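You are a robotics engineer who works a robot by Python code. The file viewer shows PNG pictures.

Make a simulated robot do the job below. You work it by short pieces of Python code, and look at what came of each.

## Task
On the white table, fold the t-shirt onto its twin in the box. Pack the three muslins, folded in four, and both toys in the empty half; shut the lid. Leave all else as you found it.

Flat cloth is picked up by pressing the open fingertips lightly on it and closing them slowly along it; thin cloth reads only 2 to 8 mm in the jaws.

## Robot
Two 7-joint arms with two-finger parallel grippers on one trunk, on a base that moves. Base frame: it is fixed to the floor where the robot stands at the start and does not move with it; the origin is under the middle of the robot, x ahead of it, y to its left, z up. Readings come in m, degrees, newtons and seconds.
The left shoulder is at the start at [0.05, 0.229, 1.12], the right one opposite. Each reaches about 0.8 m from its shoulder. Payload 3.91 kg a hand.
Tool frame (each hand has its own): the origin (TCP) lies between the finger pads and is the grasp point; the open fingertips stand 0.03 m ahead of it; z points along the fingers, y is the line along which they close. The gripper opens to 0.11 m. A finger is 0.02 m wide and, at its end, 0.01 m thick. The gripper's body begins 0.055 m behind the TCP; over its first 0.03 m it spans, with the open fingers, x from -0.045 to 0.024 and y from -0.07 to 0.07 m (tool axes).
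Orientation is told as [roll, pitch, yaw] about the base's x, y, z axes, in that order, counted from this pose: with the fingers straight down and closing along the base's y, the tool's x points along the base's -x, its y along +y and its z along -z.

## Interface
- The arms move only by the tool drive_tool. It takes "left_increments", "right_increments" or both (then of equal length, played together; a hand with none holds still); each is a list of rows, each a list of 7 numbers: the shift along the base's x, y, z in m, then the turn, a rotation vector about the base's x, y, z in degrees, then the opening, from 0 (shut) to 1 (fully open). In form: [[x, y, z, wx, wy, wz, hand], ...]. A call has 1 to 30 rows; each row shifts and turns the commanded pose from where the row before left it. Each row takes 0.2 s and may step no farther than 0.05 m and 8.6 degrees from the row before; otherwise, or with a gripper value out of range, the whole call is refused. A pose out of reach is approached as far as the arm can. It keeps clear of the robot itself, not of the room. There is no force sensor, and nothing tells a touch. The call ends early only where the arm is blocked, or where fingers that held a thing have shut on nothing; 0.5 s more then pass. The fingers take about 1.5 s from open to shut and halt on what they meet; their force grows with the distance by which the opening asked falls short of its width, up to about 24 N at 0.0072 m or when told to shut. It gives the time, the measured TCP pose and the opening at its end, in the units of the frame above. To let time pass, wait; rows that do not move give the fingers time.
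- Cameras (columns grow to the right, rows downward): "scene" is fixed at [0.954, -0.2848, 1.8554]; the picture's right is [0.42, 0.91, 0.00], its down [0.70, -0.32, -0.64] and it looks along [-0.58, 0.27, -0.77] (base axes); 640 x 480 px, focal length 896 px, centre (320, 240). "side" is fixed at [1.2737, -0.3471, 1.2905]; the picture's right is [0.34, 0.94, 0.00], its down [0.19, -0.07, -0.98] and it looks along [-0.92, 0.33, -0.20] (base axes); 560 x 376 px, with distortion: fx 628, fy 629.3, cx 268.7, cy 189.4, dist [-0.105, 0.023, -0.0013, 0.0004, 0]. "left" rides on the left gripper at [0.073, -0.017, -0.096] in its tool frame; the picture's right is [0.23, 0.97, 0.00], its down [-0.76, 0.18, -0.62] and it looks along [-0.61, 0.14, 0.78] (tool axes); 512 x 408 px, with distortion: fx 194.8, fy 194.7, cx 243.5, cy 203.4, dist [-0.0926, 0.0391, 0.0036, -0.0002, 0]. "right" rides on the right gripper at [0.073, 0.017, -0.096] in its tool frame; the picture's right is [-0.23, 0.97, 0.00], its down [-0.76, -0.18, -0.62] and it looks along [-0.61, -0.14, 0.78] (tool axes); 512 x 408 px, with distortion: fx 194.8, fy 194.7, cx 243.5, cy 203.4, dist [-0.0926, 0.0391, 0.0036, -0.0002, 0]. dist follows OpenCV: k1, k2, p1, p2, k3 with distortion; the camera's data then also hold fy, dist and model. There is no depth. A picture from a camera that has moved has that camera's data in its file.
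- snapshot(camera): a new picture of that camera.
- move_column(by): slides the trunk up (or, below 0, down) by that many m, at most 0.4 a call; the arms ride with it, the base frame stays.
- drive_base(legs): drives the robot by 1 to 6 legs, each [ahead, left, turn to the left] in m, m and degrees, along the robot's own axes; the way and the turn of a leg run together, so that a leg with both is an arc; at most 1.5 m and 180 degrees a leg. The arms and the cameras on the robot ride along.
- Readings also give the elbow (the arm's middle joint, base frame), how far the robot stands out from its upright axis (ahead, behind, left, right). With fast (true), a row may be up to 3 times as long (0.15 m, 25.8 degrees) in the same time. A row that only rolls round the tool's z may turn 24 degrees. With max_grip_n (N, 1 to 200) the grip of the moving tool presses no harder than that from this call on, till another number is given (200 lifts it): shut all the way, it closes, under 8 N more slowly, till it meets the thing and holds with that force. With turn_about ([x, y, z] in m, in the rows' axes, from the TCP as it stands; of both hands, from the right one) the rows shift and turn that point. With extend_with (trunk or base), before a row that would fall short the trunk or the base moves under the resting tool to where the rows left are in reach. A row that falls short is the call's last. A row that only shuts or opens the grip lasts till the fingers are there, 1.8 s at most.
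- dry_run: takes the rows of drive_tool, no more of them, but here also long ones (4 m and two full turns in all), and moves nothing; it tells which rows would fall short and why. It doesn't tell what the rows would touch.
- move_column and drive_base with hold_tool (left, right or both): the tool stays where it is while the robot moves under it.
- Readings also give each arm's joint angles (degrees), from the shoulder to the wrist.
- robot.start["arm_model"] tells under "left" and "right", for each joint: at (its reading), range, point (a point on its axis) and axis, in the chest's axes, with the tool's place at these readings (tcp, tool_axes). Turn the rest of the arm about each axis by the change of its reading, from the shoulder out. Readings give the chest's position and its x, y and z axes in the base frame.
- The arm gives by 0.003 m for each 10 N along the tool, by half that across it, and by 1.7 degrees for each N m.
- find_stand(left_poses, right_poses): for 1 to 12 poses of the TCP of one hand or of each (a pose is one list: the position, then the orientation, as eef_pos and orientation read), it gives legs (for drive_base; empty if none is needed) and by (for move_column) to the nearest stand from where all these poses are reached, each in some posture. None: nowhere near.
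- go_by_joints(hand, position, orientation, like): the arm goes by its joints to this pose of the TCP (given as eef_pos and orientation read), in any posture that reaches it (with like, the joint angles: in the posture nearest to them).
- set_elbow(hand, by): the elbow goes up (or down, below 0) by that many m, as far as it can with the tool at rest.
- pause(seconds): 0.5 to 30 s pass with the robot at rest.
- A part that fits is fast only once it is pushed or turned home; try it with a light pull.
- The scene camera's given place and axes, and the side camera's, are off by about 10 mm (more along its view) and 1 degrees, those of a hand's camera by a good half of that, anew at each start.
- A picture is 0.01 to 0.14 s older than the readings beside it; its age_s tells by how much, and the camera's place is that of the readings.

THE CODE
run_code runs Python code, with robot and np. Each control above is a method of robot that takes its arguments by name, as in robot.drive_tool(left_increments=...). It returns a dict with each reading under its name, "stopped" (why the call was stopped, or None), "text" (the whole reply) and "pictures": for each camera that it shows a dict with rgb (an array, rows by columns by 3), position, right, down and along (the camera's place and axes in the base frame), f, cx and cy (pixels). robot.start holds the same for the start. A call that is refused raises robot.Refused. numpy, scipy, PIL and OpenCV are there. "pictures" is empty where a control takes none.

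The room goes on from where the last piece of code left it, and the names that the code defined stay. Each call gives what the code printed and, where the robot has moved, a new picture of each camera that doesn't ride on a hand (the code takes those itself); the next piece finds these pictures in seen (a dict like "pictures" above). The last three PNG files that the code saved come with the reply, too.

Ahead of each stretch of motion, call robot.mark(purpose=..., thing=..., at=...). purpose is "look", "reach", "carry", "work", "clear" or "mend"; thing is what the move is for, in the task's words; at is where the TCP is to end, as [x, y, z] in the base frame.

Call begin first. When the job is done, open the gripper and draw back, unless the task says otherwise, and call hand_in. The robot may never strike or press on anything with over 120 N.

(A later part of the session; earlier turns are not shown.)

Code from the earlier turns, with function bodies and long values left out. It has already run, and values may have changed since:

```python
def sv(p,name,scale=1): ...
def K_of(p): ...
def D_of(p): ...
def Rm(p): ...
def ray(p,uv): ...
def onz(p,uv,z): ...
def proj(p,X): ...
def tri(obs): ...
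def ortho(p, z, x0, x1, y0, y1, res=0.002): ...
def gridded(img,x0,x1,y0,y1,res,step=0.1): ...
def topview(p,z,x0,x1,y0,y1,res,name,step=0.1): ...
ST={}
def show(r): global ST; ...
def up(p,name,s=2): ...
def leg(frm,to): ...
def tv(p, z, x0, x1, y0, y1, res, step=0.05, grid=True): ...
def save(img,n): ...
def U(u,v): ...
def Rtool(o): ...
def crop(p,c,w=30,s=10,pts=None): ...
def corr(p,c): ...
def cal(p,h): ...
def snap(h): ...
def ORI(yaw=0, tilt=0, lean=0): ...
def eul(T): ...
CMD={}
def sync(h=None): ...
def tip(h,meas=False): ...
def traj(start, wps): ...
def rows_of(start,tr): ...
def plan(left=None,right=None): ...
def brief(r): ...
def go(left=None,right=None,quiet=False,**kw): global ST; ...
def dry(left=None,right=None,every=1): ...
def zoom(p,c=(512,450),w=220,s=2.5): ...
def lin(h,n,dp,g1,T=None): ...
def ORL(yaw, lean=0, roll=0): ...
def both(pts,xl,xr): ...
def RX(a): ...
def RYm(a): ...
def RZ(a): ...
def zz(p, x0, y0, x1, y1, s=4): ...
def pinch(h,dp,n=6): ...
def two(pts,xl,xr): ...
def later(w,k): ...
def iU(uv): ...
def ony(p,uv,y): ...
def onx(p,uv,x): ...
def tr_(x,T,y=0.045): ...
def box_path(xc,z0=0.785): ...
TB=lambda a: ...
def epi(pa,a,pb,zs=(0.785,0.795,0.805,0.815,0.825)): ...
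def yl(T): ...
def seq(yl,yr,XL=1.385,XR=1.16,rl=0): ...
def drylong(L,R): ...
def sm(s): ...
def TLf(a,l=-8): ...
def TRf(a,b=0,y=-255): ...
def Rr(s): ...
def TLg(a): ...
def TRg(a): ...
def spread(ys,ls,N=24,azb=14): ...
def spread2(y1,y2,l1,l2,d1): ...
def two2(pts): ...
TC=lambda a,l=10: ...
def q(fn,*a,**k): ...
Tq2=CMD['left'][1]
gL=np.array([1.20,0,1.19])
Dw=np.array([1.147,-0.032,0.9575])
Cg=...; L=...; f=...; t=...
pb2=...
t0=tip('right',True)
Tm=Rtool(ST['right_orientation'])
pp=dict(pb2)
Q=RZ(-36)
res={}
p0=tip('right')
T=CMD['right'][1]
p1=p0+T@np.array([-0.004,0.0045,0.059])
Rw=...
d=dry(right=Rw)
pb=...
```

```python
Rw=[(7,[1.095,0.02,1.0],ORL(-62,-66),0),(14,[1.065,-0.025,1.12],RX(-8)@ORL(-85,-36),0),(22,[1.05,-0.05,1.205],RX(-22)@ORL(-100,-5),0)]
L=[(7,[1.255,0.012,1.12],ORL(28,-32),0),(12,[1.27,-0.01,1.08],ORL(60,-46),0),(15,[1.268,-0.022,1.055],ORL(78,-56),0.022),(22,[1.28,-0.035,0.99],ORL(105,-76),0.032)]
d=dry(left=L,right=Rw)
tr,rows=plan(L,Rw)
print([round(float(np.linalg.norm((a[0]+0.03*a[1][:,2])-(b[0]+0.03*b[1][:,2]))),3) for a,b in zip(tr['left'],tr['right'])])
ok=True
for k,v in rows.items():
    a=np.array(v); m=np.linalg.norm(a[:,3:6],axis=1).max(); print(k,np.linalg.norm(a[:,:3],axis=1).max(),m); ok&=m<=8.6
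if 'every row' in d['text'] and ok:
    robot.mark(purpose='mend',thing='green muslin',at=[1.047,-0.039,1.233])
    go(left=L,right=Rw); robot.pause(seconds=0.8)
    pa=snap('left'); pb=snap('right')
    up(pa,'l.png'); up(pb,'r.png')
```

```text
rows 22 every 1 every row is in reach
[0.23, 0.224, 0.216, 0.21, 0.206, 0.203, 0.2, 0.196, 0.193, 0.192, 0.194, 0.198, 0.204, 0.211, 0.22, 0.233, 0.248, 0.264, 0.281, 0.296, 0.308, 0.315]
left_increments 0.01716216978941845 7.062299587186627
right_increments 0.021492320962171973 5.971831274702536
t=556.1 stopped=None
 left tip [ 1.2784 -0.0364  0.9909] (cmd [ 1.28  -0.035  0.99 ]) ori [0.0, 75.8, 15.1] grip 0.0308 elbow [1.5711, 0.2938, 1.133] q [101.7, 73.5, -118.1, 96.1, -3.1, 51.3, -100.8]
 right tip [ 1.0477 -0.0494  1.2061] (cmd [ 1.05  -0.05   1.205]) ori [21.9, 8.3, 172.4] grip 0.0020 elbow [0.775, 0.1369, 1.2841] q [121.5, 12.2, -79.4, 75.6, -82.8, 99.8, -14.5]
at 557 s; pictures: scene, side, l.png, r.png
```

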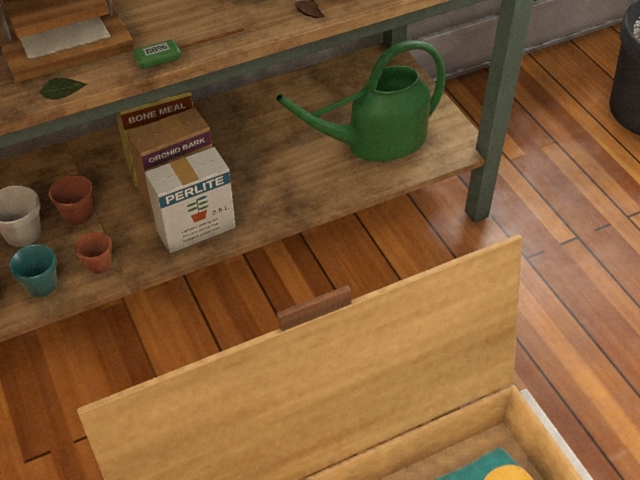

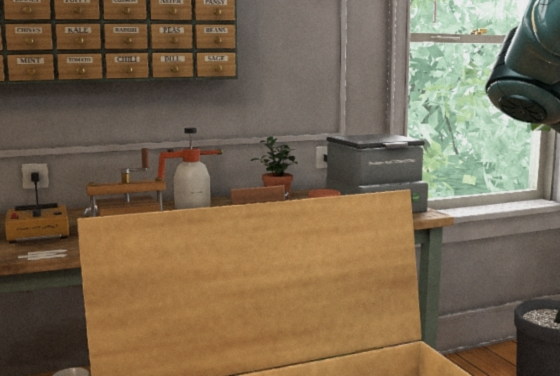

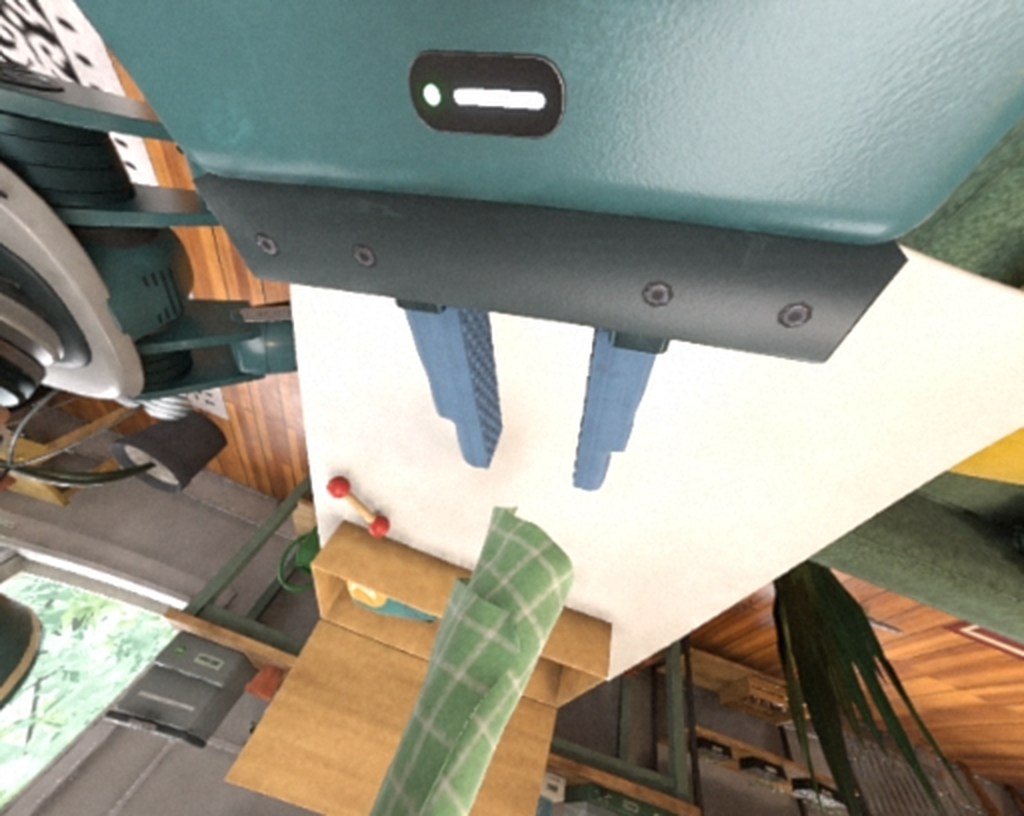

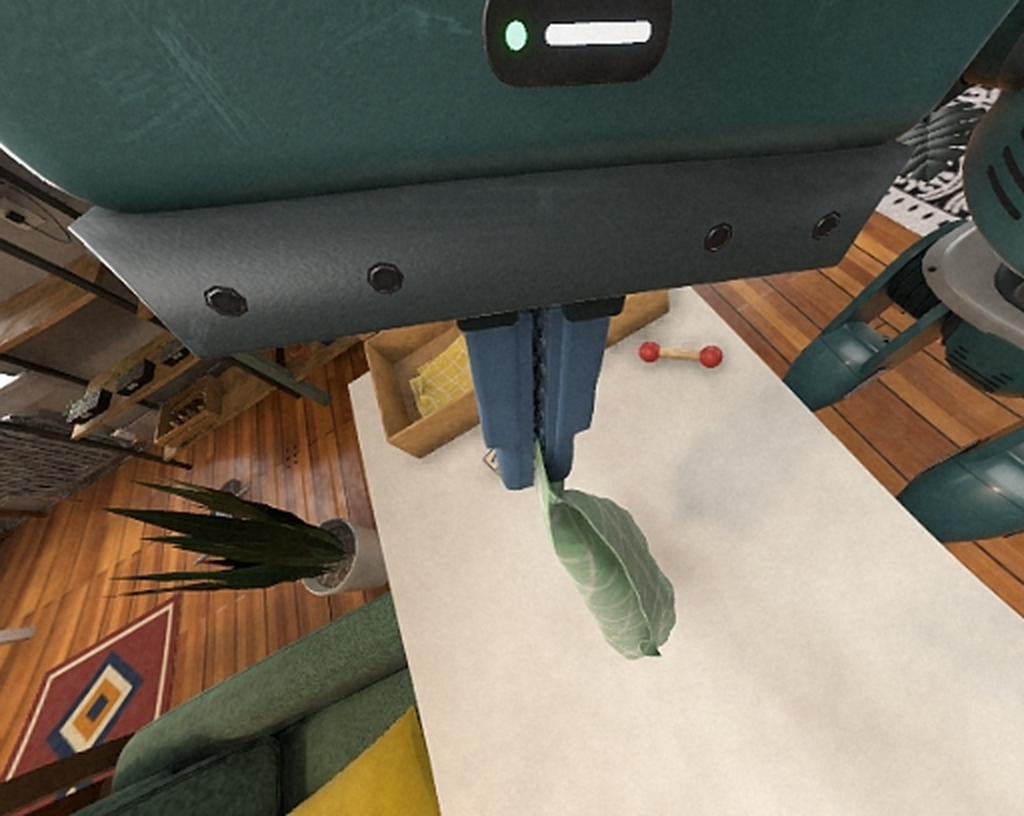

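```python
im=zz(pa,360,490,600,816,3.3); save(im,'a.png'); save(zz(pb,510,420,700,680,4.2),'b.png')
print(pa['position'],pb['position'])
```

```text
[ 1.38593175 -0.02547962  1.09722221] [ 1.10510404 -0.0287263   1.33396349]
at 557 s; pictures: a.png, b.png
```

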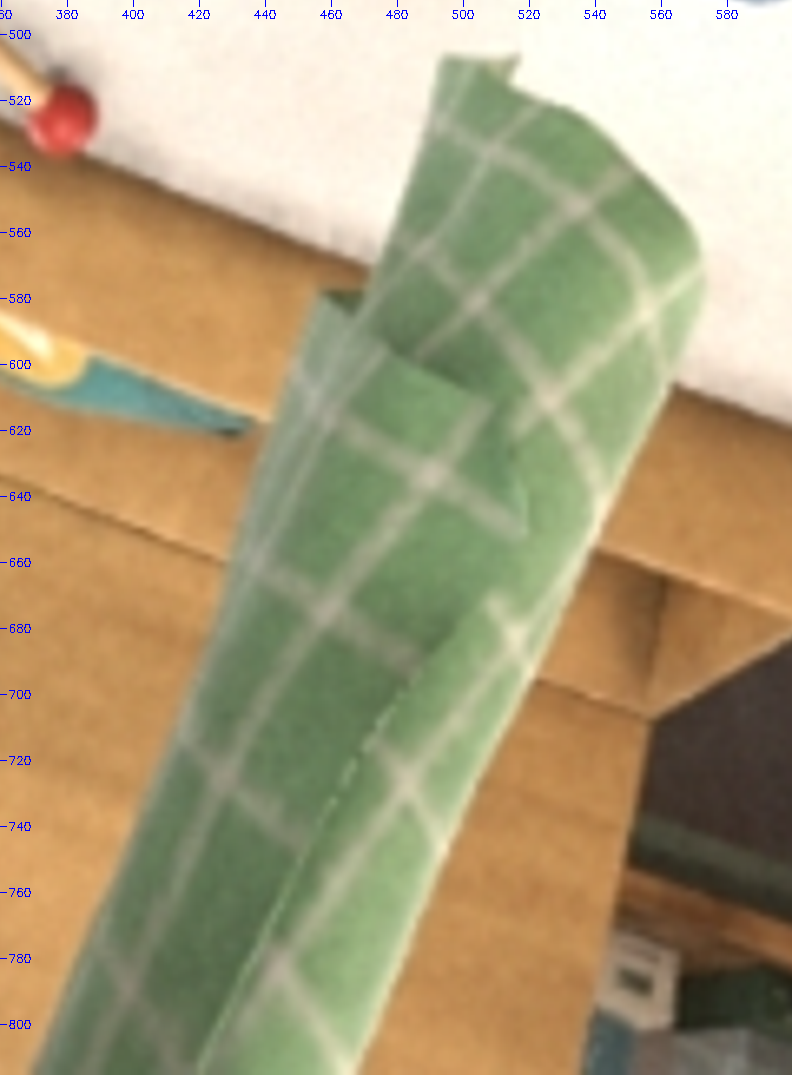

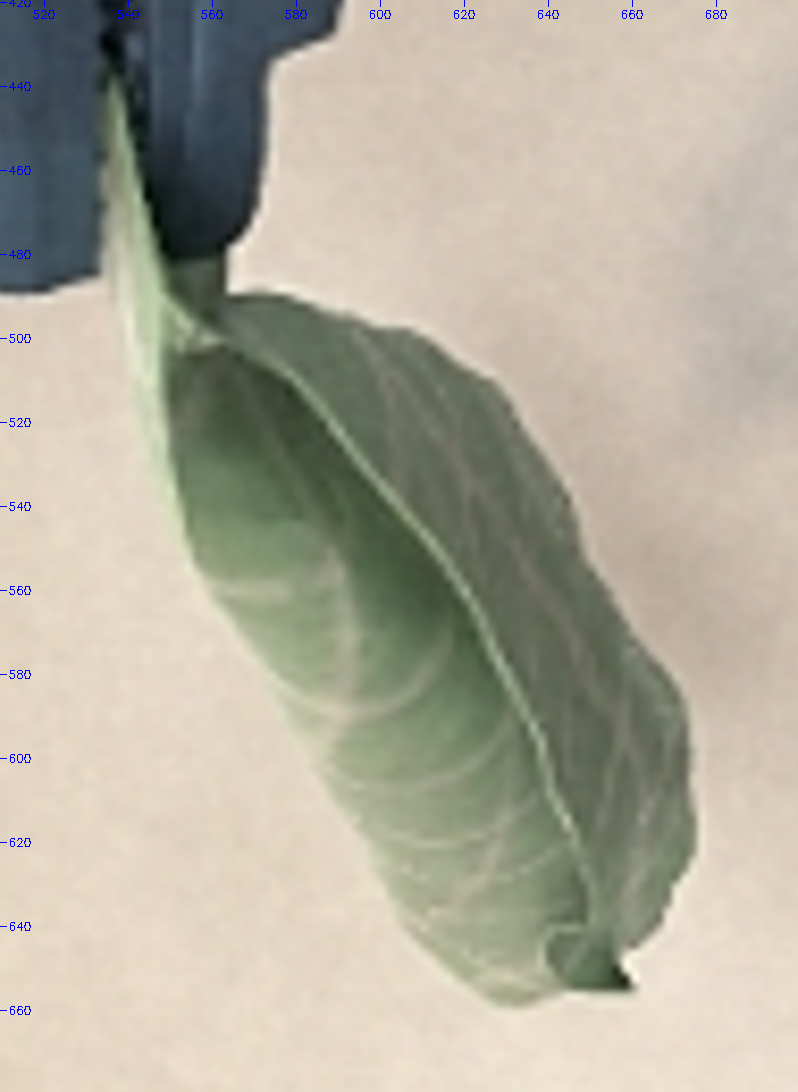

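```python
save(zz(pa,470,585,560,685,9),'a.png'); save(zz(pb,610,610,690,675,11),'b.png')
for nm,a,b in [('tip',(514,628),(660,655)),('hem',(518,651),(640,644)),('hem2',(485,690),(645,618)),('low',(508,611),(655,645))]:
    print(nm,tri([(pa,U(*a)),(pb,U(*b))]))
```

```text
tip (array([ 1.14422246, -0.06666991,  0.99803326]), [1.1, 0.9])
hem (array([ 1.13153114, -0.07511338,  1.00508251]), [1.0, 0.8])
hem2 (array([ 1.11710187, -0.06249108,  1.02731186]), [2.5, 2.1])
low (array([ 1.13772378, -0.06452005,  0.98691677]), [1.5, 1.2])
at 557 s; pictures: a.png, b.png
```

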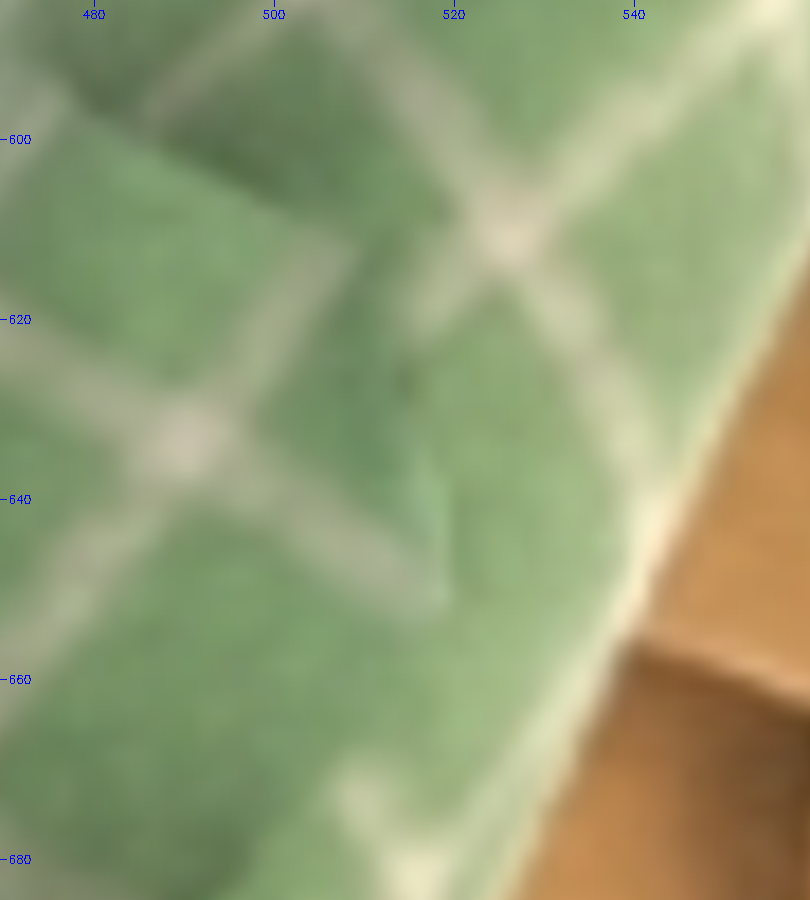

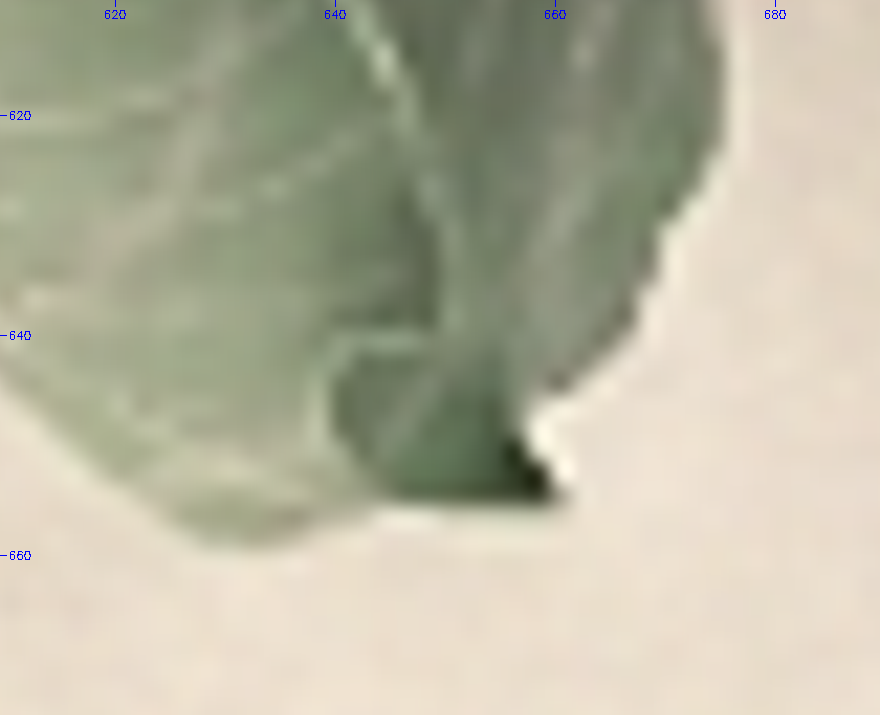

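```python
pa1=pa; pb1=pb
TL=ORL(93,-80); f=TL[:,2]
Cc=np.array([1.144,-0.066,0.998])
L=[(7,Cc-0.03*f,TL,0.026)]
d=dry(left=L+[(10,Cc+0.02*f,TL,0.026)])
if 'every row' in d['text']:
    robot.mark(purpose='reach',thing='green muslin',at=[1.155,-0.066,1.0])
    go(left=L)
    pa=snap('left'); pb=snap('right')
    save(zz(pa,460,440,620,620,5.5),'a.png'); save(zz(pb,600,600,760,760,5.5),'b.png')
```

```text
rows 10 every 1 every row is in reach
t=562.5 stopped=None
 left tip [ 1.1718 -0.0658  1.0047] (cmd [ 1.1735 -0.0645  1.0032]) ori [-0.5, 80.1, 2.4] grip 0.0248 elbow [1.5179, 0.2002, 1.1369] q [97.3, 53.5, -114.9, 86.5, 6.7, 54.8, -106.0]
 right tip [ 1.0481 -0.0491  1.206 ] (cmd [ 1.05  -0.05   1.205]) ori [21.9, 8.4, 172.5] grip 0.0020 elbow [0.7751, 0.1379, 1.2848] q [121.8, 12.3, -79.8, 75.5, -82.3, 99.4, -14.6]
at 563 s; pictures: scene, side, a.png, b.png
```

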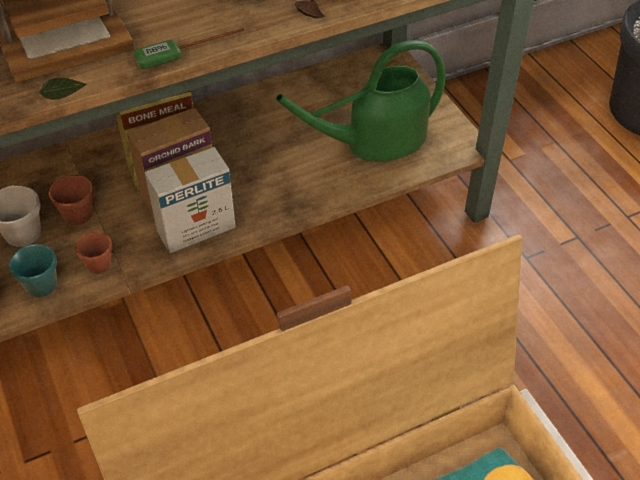

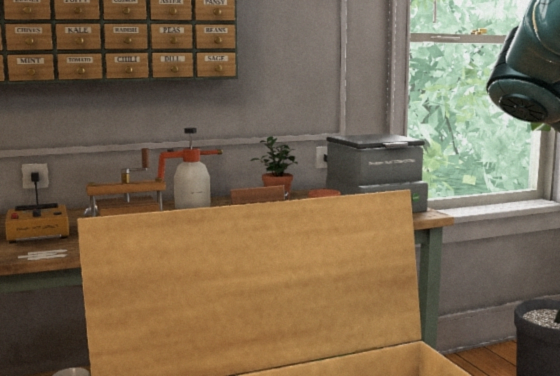

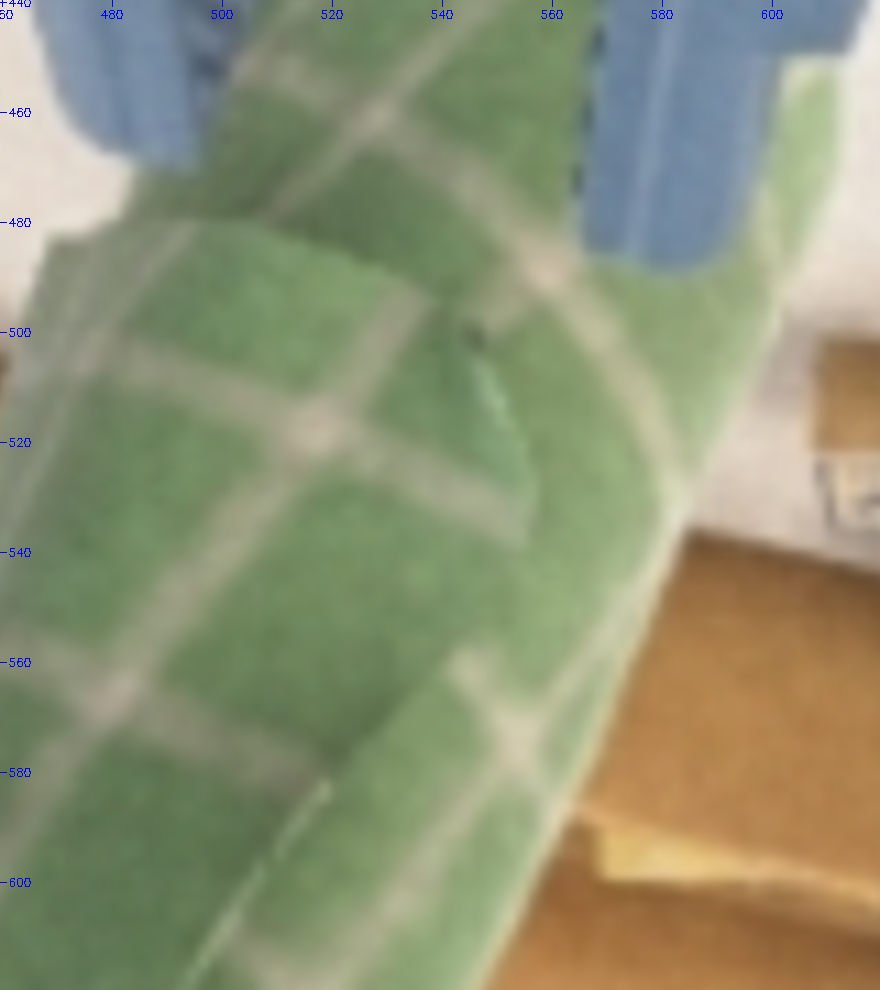

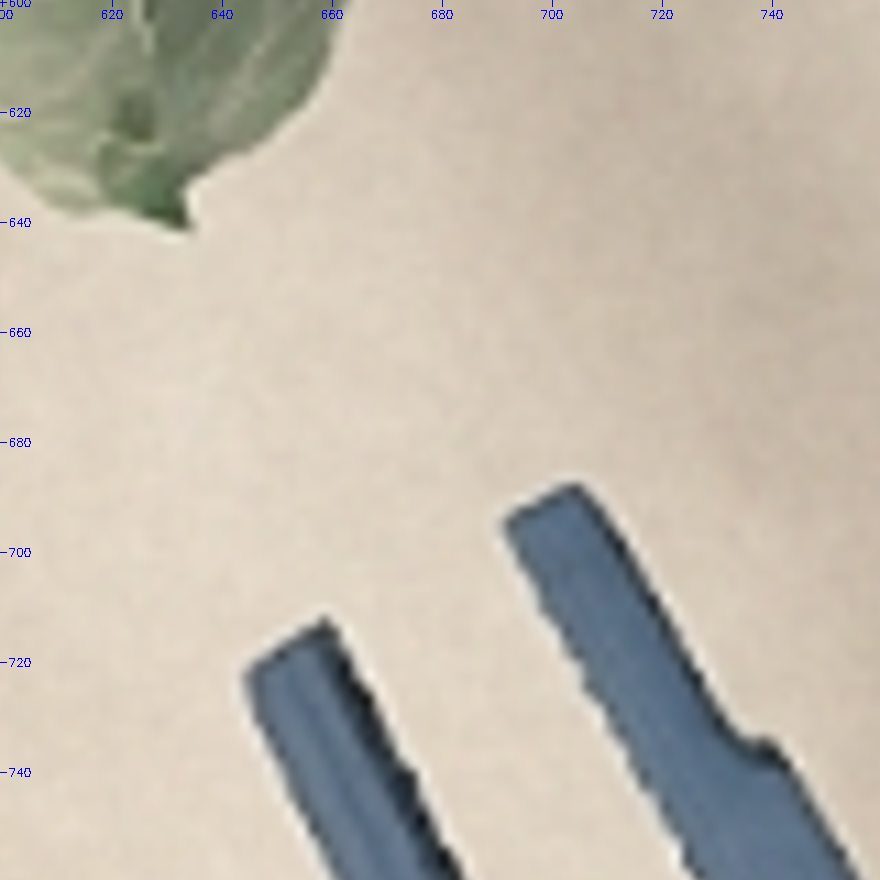

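```python
robot.pause(seconds=1.0)
pa=snap('left'); pb=snap('right')
save(zz(pa,460,440,620,620,5.5),'a.png'); save(zz(pb,580,580,760,760,5),'b.png')
```

```text
at 564 s; pictures: scene, side, a.png, b.png
```

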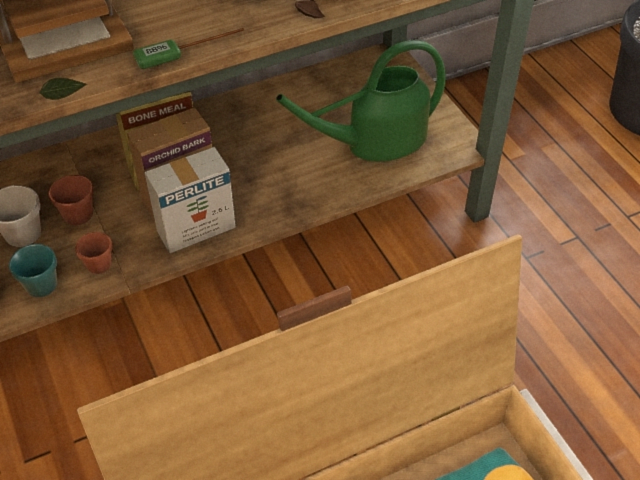

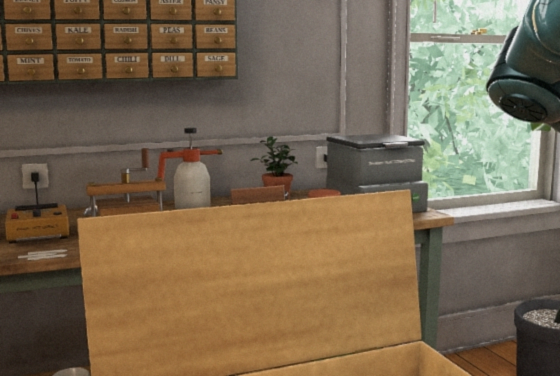

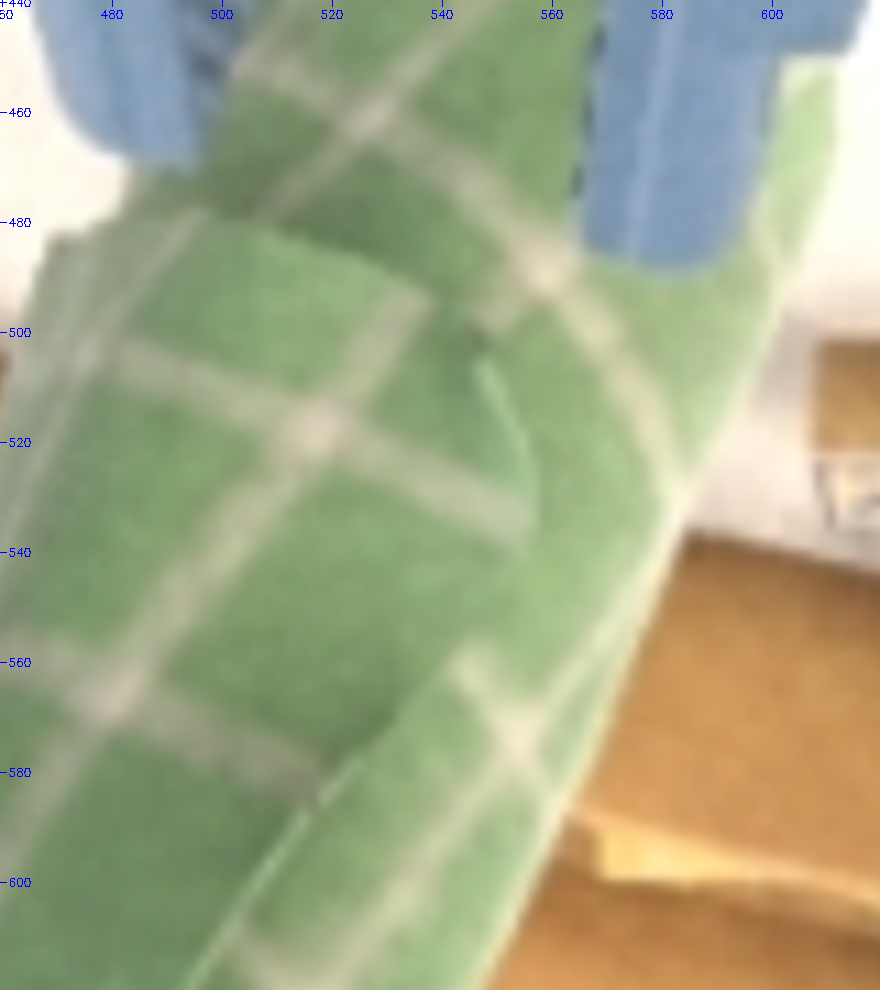

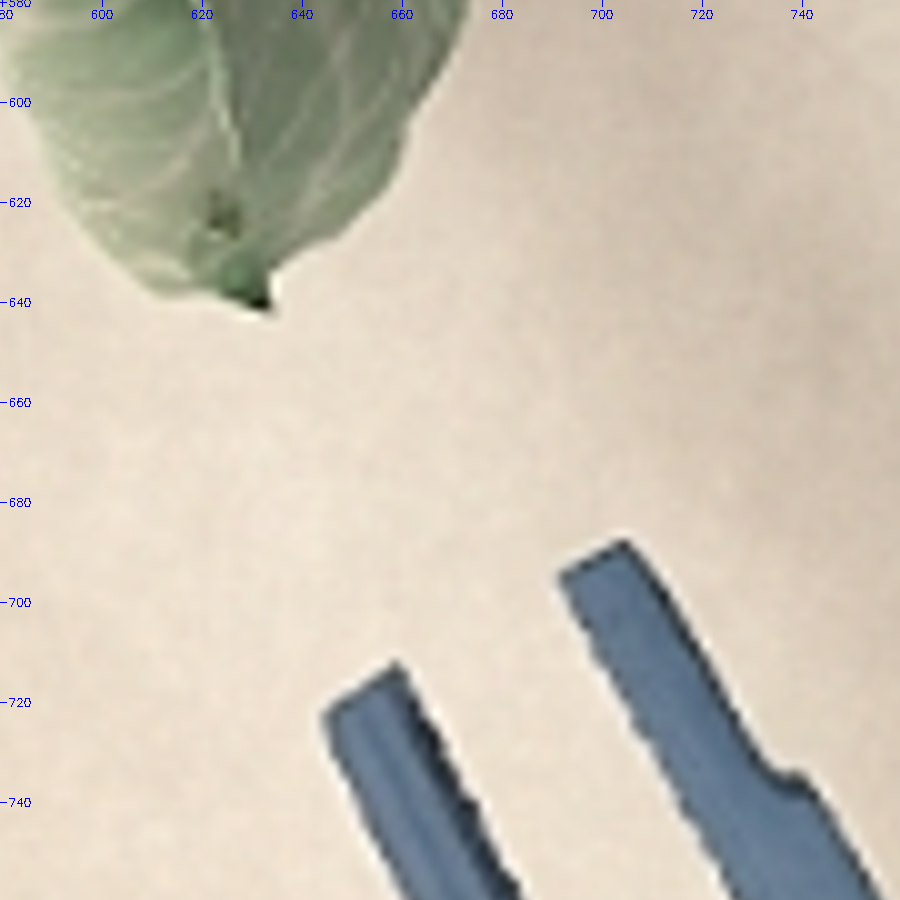

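```python
t0=tip('left',True); Tm=Rtool(ST['left_orientation'])
for nm,a,b in [('f1',(495,470),(692,694)),('f2',(565,487),(659,713)),('tip',(546,502),(634,641)),('hem',(556,535),(619,626)),('hembend',(555,522),(620,636)),('low',(537,494),(633,632))]:
    P,e=tri([(pa,U(*a)),(pb,U(*b))]); print(nm,P.round(4),e,(Tm.T@(P-t0)).round(4))
```

```text
f1 [ 1.1709 -0.0543  1.0141] [3.2, 1.8] [ 0.0092  0.0116 -0.0013]
f2 [ 1.1718 -0.0804  1.0147] [2.3, 1.3] [ 0.0099 -0.0146 -0.001 ]
tip [ 1.129  -0.0752  0.9936] [3.5, 2.2] [-0.0036 -0.0072  0.0444]
hem [ 1.1147 -0.0814  1.0008] [1.3, 0.8] [ 0.006  -0.0127  0.0577]
hembend [ 1.1214 -0.082   0.9985] [3.9, 2.5] [ 0.0027 -0.0136  0.0514]
low [ 1.124  -0.0717  0.9872] [5.4, 3.4] [-0.009  -0.0034  0.0503]
at 564 s; pictures: none, as the robot has not moved
```

```python
p0=tip('left'); T=CMD['left'][1]
p1=p0+T@np.array([-0.002,-0.0075,0.064])
L=[(2,p0+T@np.array([-0.002,-0.0075,0.03]),None,0.024),(5,p1,None,0.023),(8,p1+T[:,2]*0.002,None,0),(9,p1+T[:,2]*0.0025,None,0)]
d=dry(left=L)
if 'every row' in d['text']:
    go(left=L)
    pa=snap('left'); pb=snap('right')
    save(zz(pa,440,400,620,600,5),'a.png'); save(zz(pb,560,560,740,740,5),'b.png')
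    print(np.linalg.norm(tip('left')-tip('right')))
```

```text
rows 9 every 1 every row is in reach
t=566.6 stopped=None
 left tip [ 1.1072 -0.0768  0.9911] (cmd [ 1.1088 -0.0754  0.9897]) ori [-0.7, 80.0, 2.3] grip 0.0016 elbow [1.4861, 0.1669, 1.13] q [95.2, 45.1, -114.0, 86.0, 10.3, 47.2, -108.2]
 right tip [ 1.0482 -0.049   1.206 ] (cmd [ 1.05  -0.05   1.205]) ori [21.9, 8.4, 172.5] grip 0.0020 elbow [0.7758, 0.1379, 1.2829] q [122.0, 12.1, -79.7, 75.1, -82.2, 99.7, -14.8]
0.22463907496134494
at 567 s; pictures: scene, side, a.png, b.png
```

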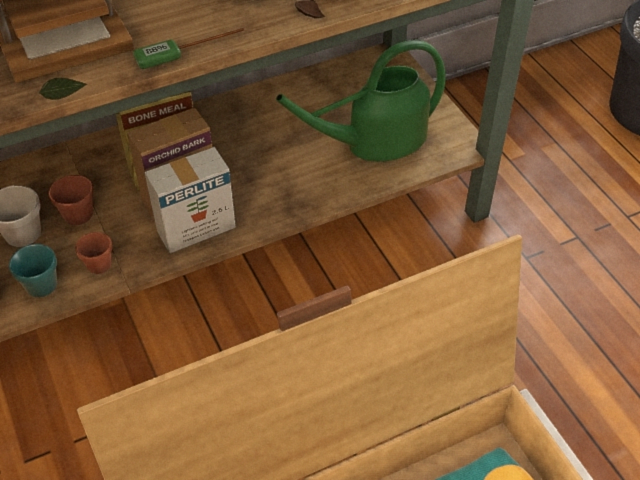

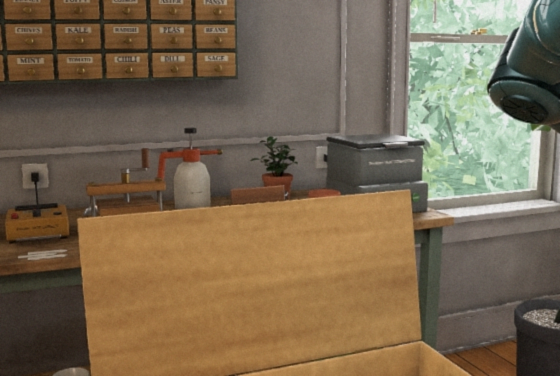

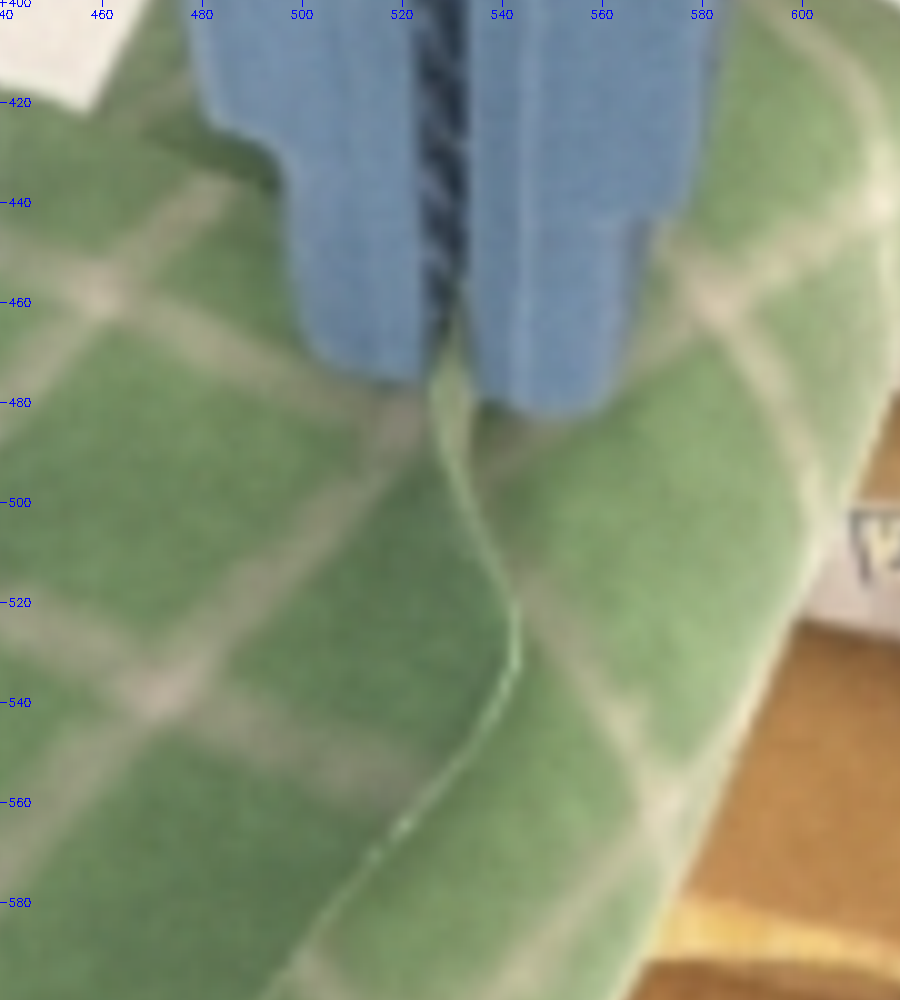

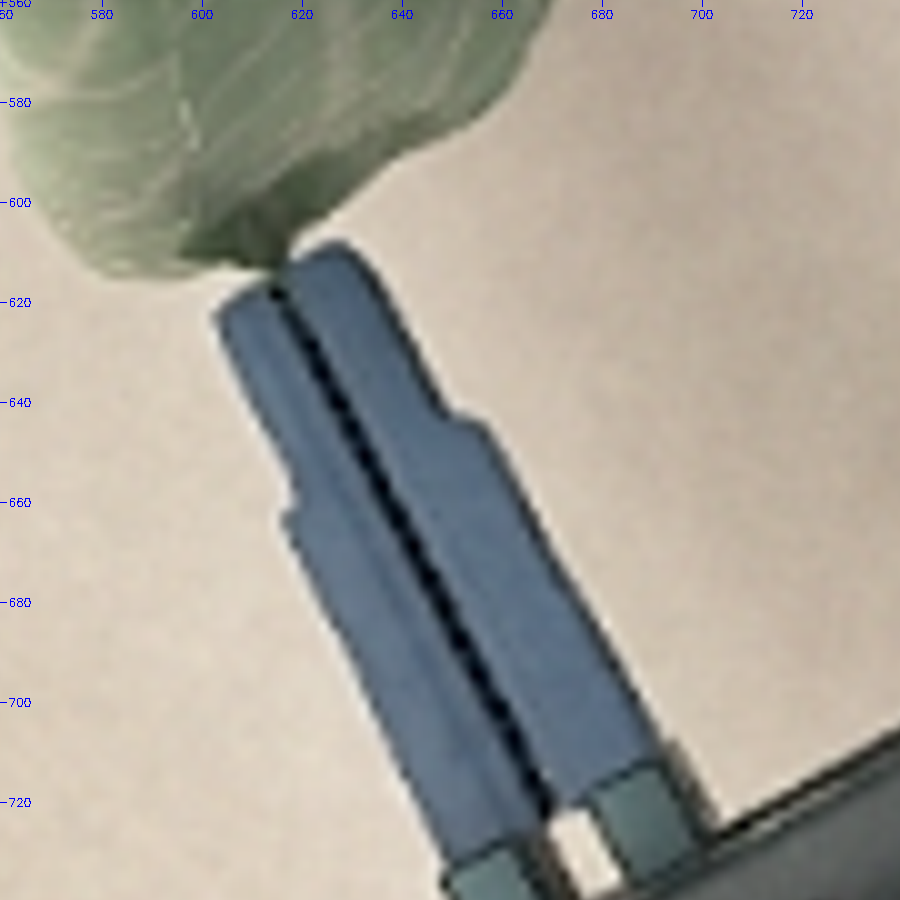

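```python
L=[(5,[1.168,-0.06,1.0],ORL(94,-74),0),(11,[1.27,0.0,1.04],ORL(96,-55),0),(17,[1.345,0.075,1.07],ORL(93,-34),0),(22,[1.378,0.125,1.075],TLg(0),0)]
Rw=[(5,[1.055,-0.047,1.196],RX(-21)@ORL(-99,-6),0),(11,[1.085,0.0,1.17],RX(-14)@ORL(-96,-11),0),(17,[1.118,0.075,1.11],RX(-5)@ORL(-92,-17),0),(22,[1.133,0.125,1.079],TRg(0),0)]
d=dry(left=L,right=Rw)
tr,rows=plan(L,Rw)
print([round(float(np.linalg.norm((a[0]+0.03*a[1][:,2])-(b[0]+0.03*b[1][:,2]))),3) for a,b in zip(tr['left'],tr['right'])])
if 'every row' in d['text']:
    robot.mark(purpose='work',thing='green muslin',at=[1.388,0.125,1.103])
    go(left=L,right=Rw); robot.pause(seconds=0.6)
    pa=snap('left'); pb=snap('right')
    up(pa,'l.png'); up(pb,'r.png')
```

```text
rows 22 every 1 every row is in reach
[0.225, 0.225, 0.225, 0.226, 0.227, 0.227, 0.227, 0.226, 0.225, 0.226, 0.226, 0.226, 0.225, 0.225, 0.226, 0.228, 0.23, 0.234, 0.237, 0.241, 0.244, 0.245]
t=573.5 stopped=None
 left tip [1.3768 0.1232 1.076 ] (cmd [1.378 0.125 1.075]) ori [0.2, 20.1, 0.3] grip 0.0016 elbow [1.585, 0.3608, 1.1559] q [141.5, 84.1, -112.5, 114.7, -55.3, 102.0, -51.3]
 right tip [1.1314 0.1258 1.0799] (cmd [1.133 0.125 1.079]) ori [-0.2, 19.7, 179.9] grip 0.0020 elbow [0.767, 0.1052, 1.211] q [106.1, 13.6, -74.5, 106.6, -71.4, 83.8, 7.7]
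at 575 s; pictures: scene, side, l.png, r.png
```

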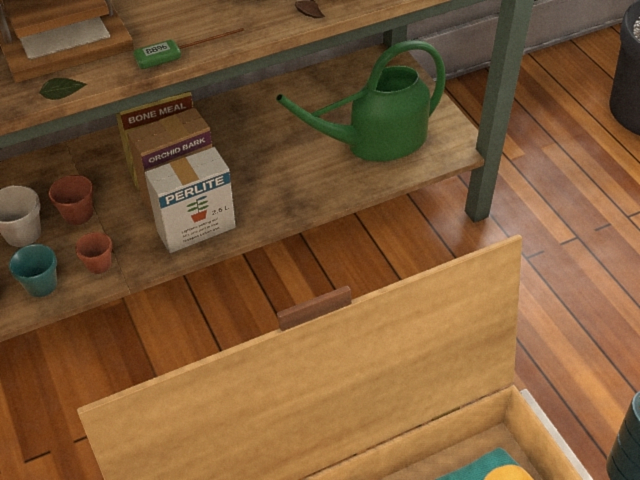

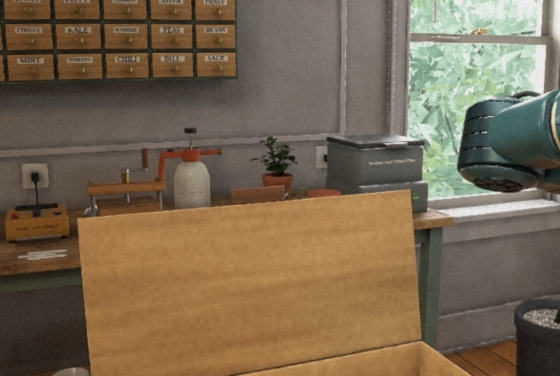

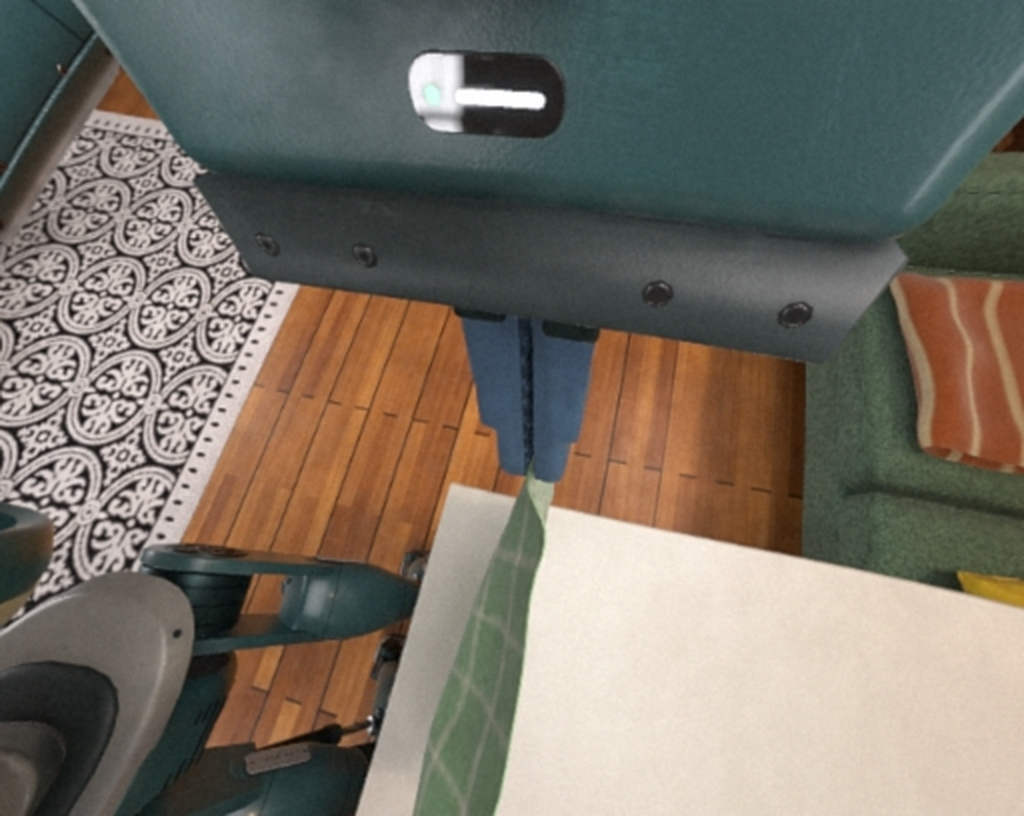

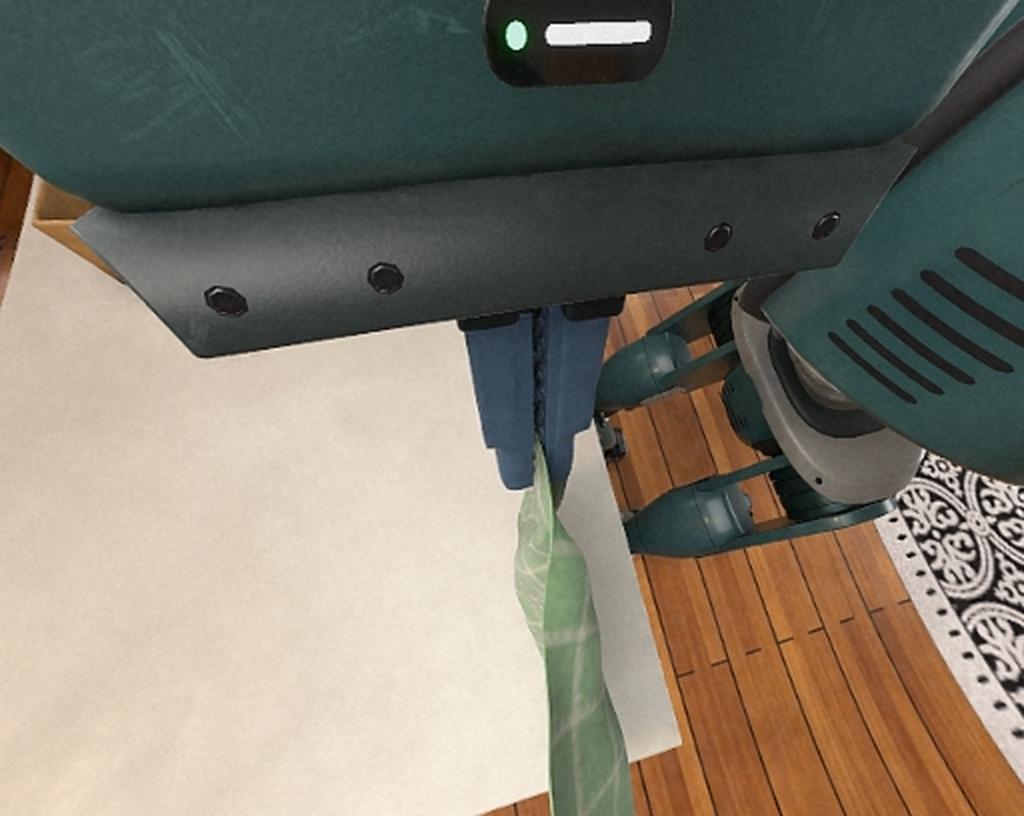

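```python
XL,XR=1.379,1.127
pts=[(3,XL,XR+0.002,0.14,1.048,0),(7,XL,XR,0.095,0.99,0),(11,XL,XR,0.0,0.903,-2),(16,XL,XR,-0.095,0.842,-5)]
L,Rw=two2(pts)
d=dry(left=L,right=Rw)
if 'every row' in d['text']:
    robot.mark(purpose='work',thing='green muslin',at=[1.39,-0.093,0.868])
    go(left=L,right=Rw)
    pa=snap('left'); pb=snap('right')
    up(pa,'l.png'); up(pb,'r.png'); save(np.hstack([tv(pa,0.779,1.08,1.46,-0.15,0.22,0.0008),tv(pb,0.779,1.08,1.46,-0.15,0.22,0.0008)]),'t.png')
```

```text
rows 16 every 1 every row is in reach
t=578.7 stopped=None
 left tip [ 1.3762 -0.0962  0.8413] (cmd [ 1.379 -0.095  0.84 ]) ori [-5.1, 20.3, -1.8] grip 0.0016 elbow [1.5149, 0.1979, 1.145] q [100.1, 52.6, -121.1, 73.3, -56.1, 61.1, -83.0]
 right tip [ 1.1253 -0.094   0.8447] (cmd [ 1.127 -0.095  0.844]) ori [5.3, 19.9, -178.0] grip 0.0020 elbow [0.8008, 0.09, 1.08] q [82.6, 7.4, -91.5, 67.1, -89.5, 65.3, -32.6]
at 579 s; pictures: scene, side, l.png, r.png, t.png
```

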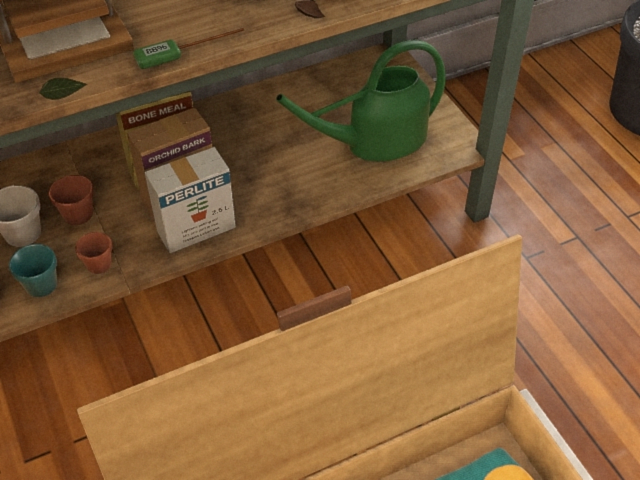

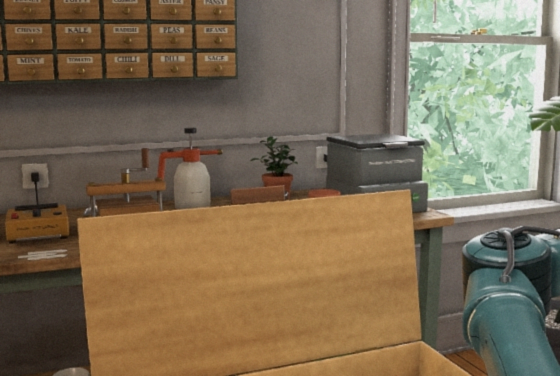

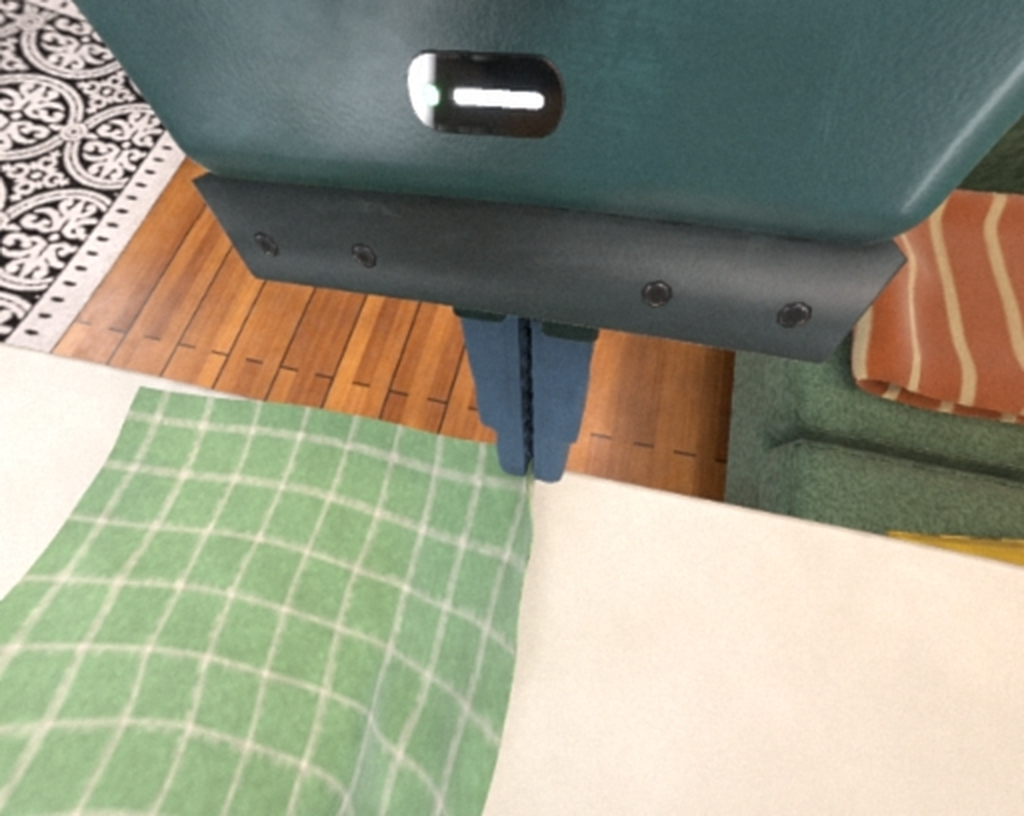

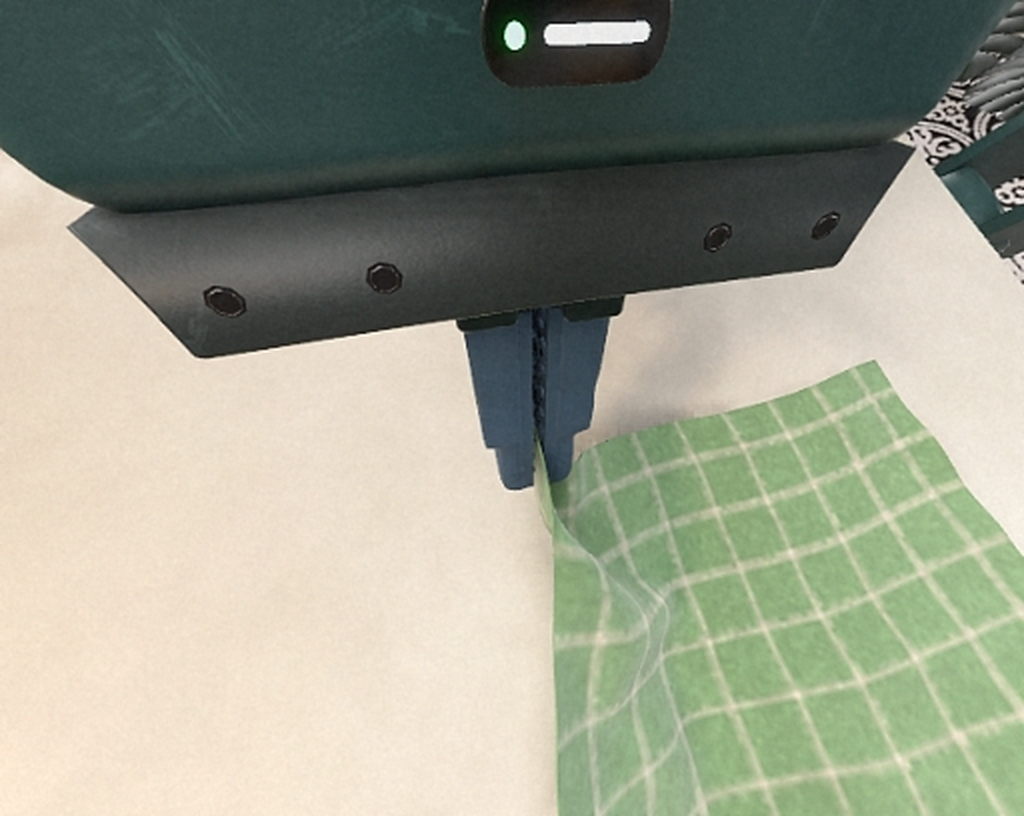

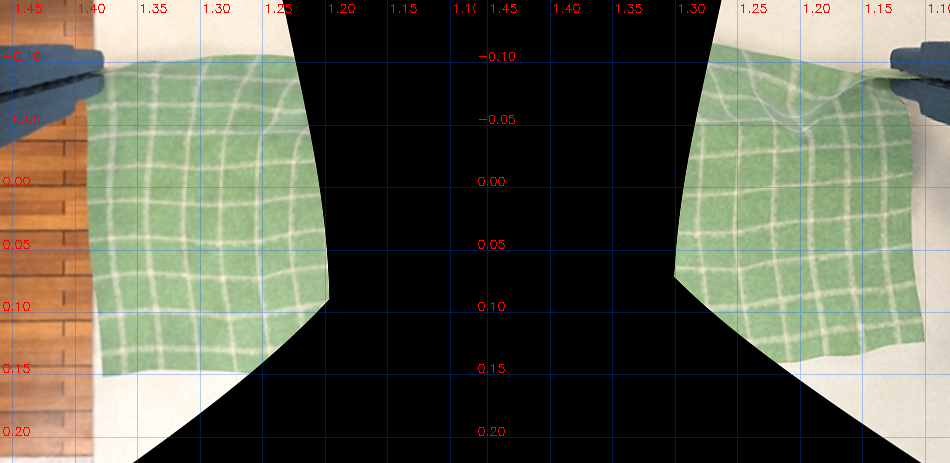

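```python
XL,XR=1.399,1.146
pts=[(4,1.383,1.131,0.0,0.915,-2),(8,1.395,1.143,0.105,1.025,0),(11,XL,XR,0.132,1.058,0),(15,XL,XR,0.088,0.99,0),(19,XL,XR,-0.005,0.903,-2),(23,XL-0.002,XR-0.002,-0.098,0.842,-5)]
L,Rw=two2(pts)
d=dry(left=L,right=Rw)
if 'every row' in d['text']:
    robot.mark(purpose='mend',thing='green muslin',at=[1.407,-0.096,0.868])
    go(left=L,right=Rw)
    pa=snap('left'); pb=snap('right')
    up(pa,'l.png'); save(np.hstack([tv(pa,0.779,1.08,1.46,-0.15,0.22,0.0008),tv(pb,0.779,1.08,1.46,-0.15,0.22,0.0008)]),'t.png')
```

```text
rows 23 every 1 every row is in reach
t=583.7 stopped=None
 left tip [ 1.395  -0.0994  0.8412] (cmd [ 1.397 -0.098  0.84 ]) ori [-5.3, 19.9, -1.9] grip 0.0016 elbow [1.5161, 0.1991, 1.1432] q [100.0, 53.0, -121.3, 70.5, -55.1, 62.4, -86.1]
 right tip [ 1.1424 -0.097   0.845 ] (cmd [ 1.144 -0.098  0.844]) ori [5.1, 19.8, -178.0] grip 0.0020 elbow [0.8209, 0.089, 1.0759] q [82.1, 3.8, -90.2, 62.7, -89.9, 66.4, -33.5]
at 584 s; pictures: scene, side, l.png, t.png
```

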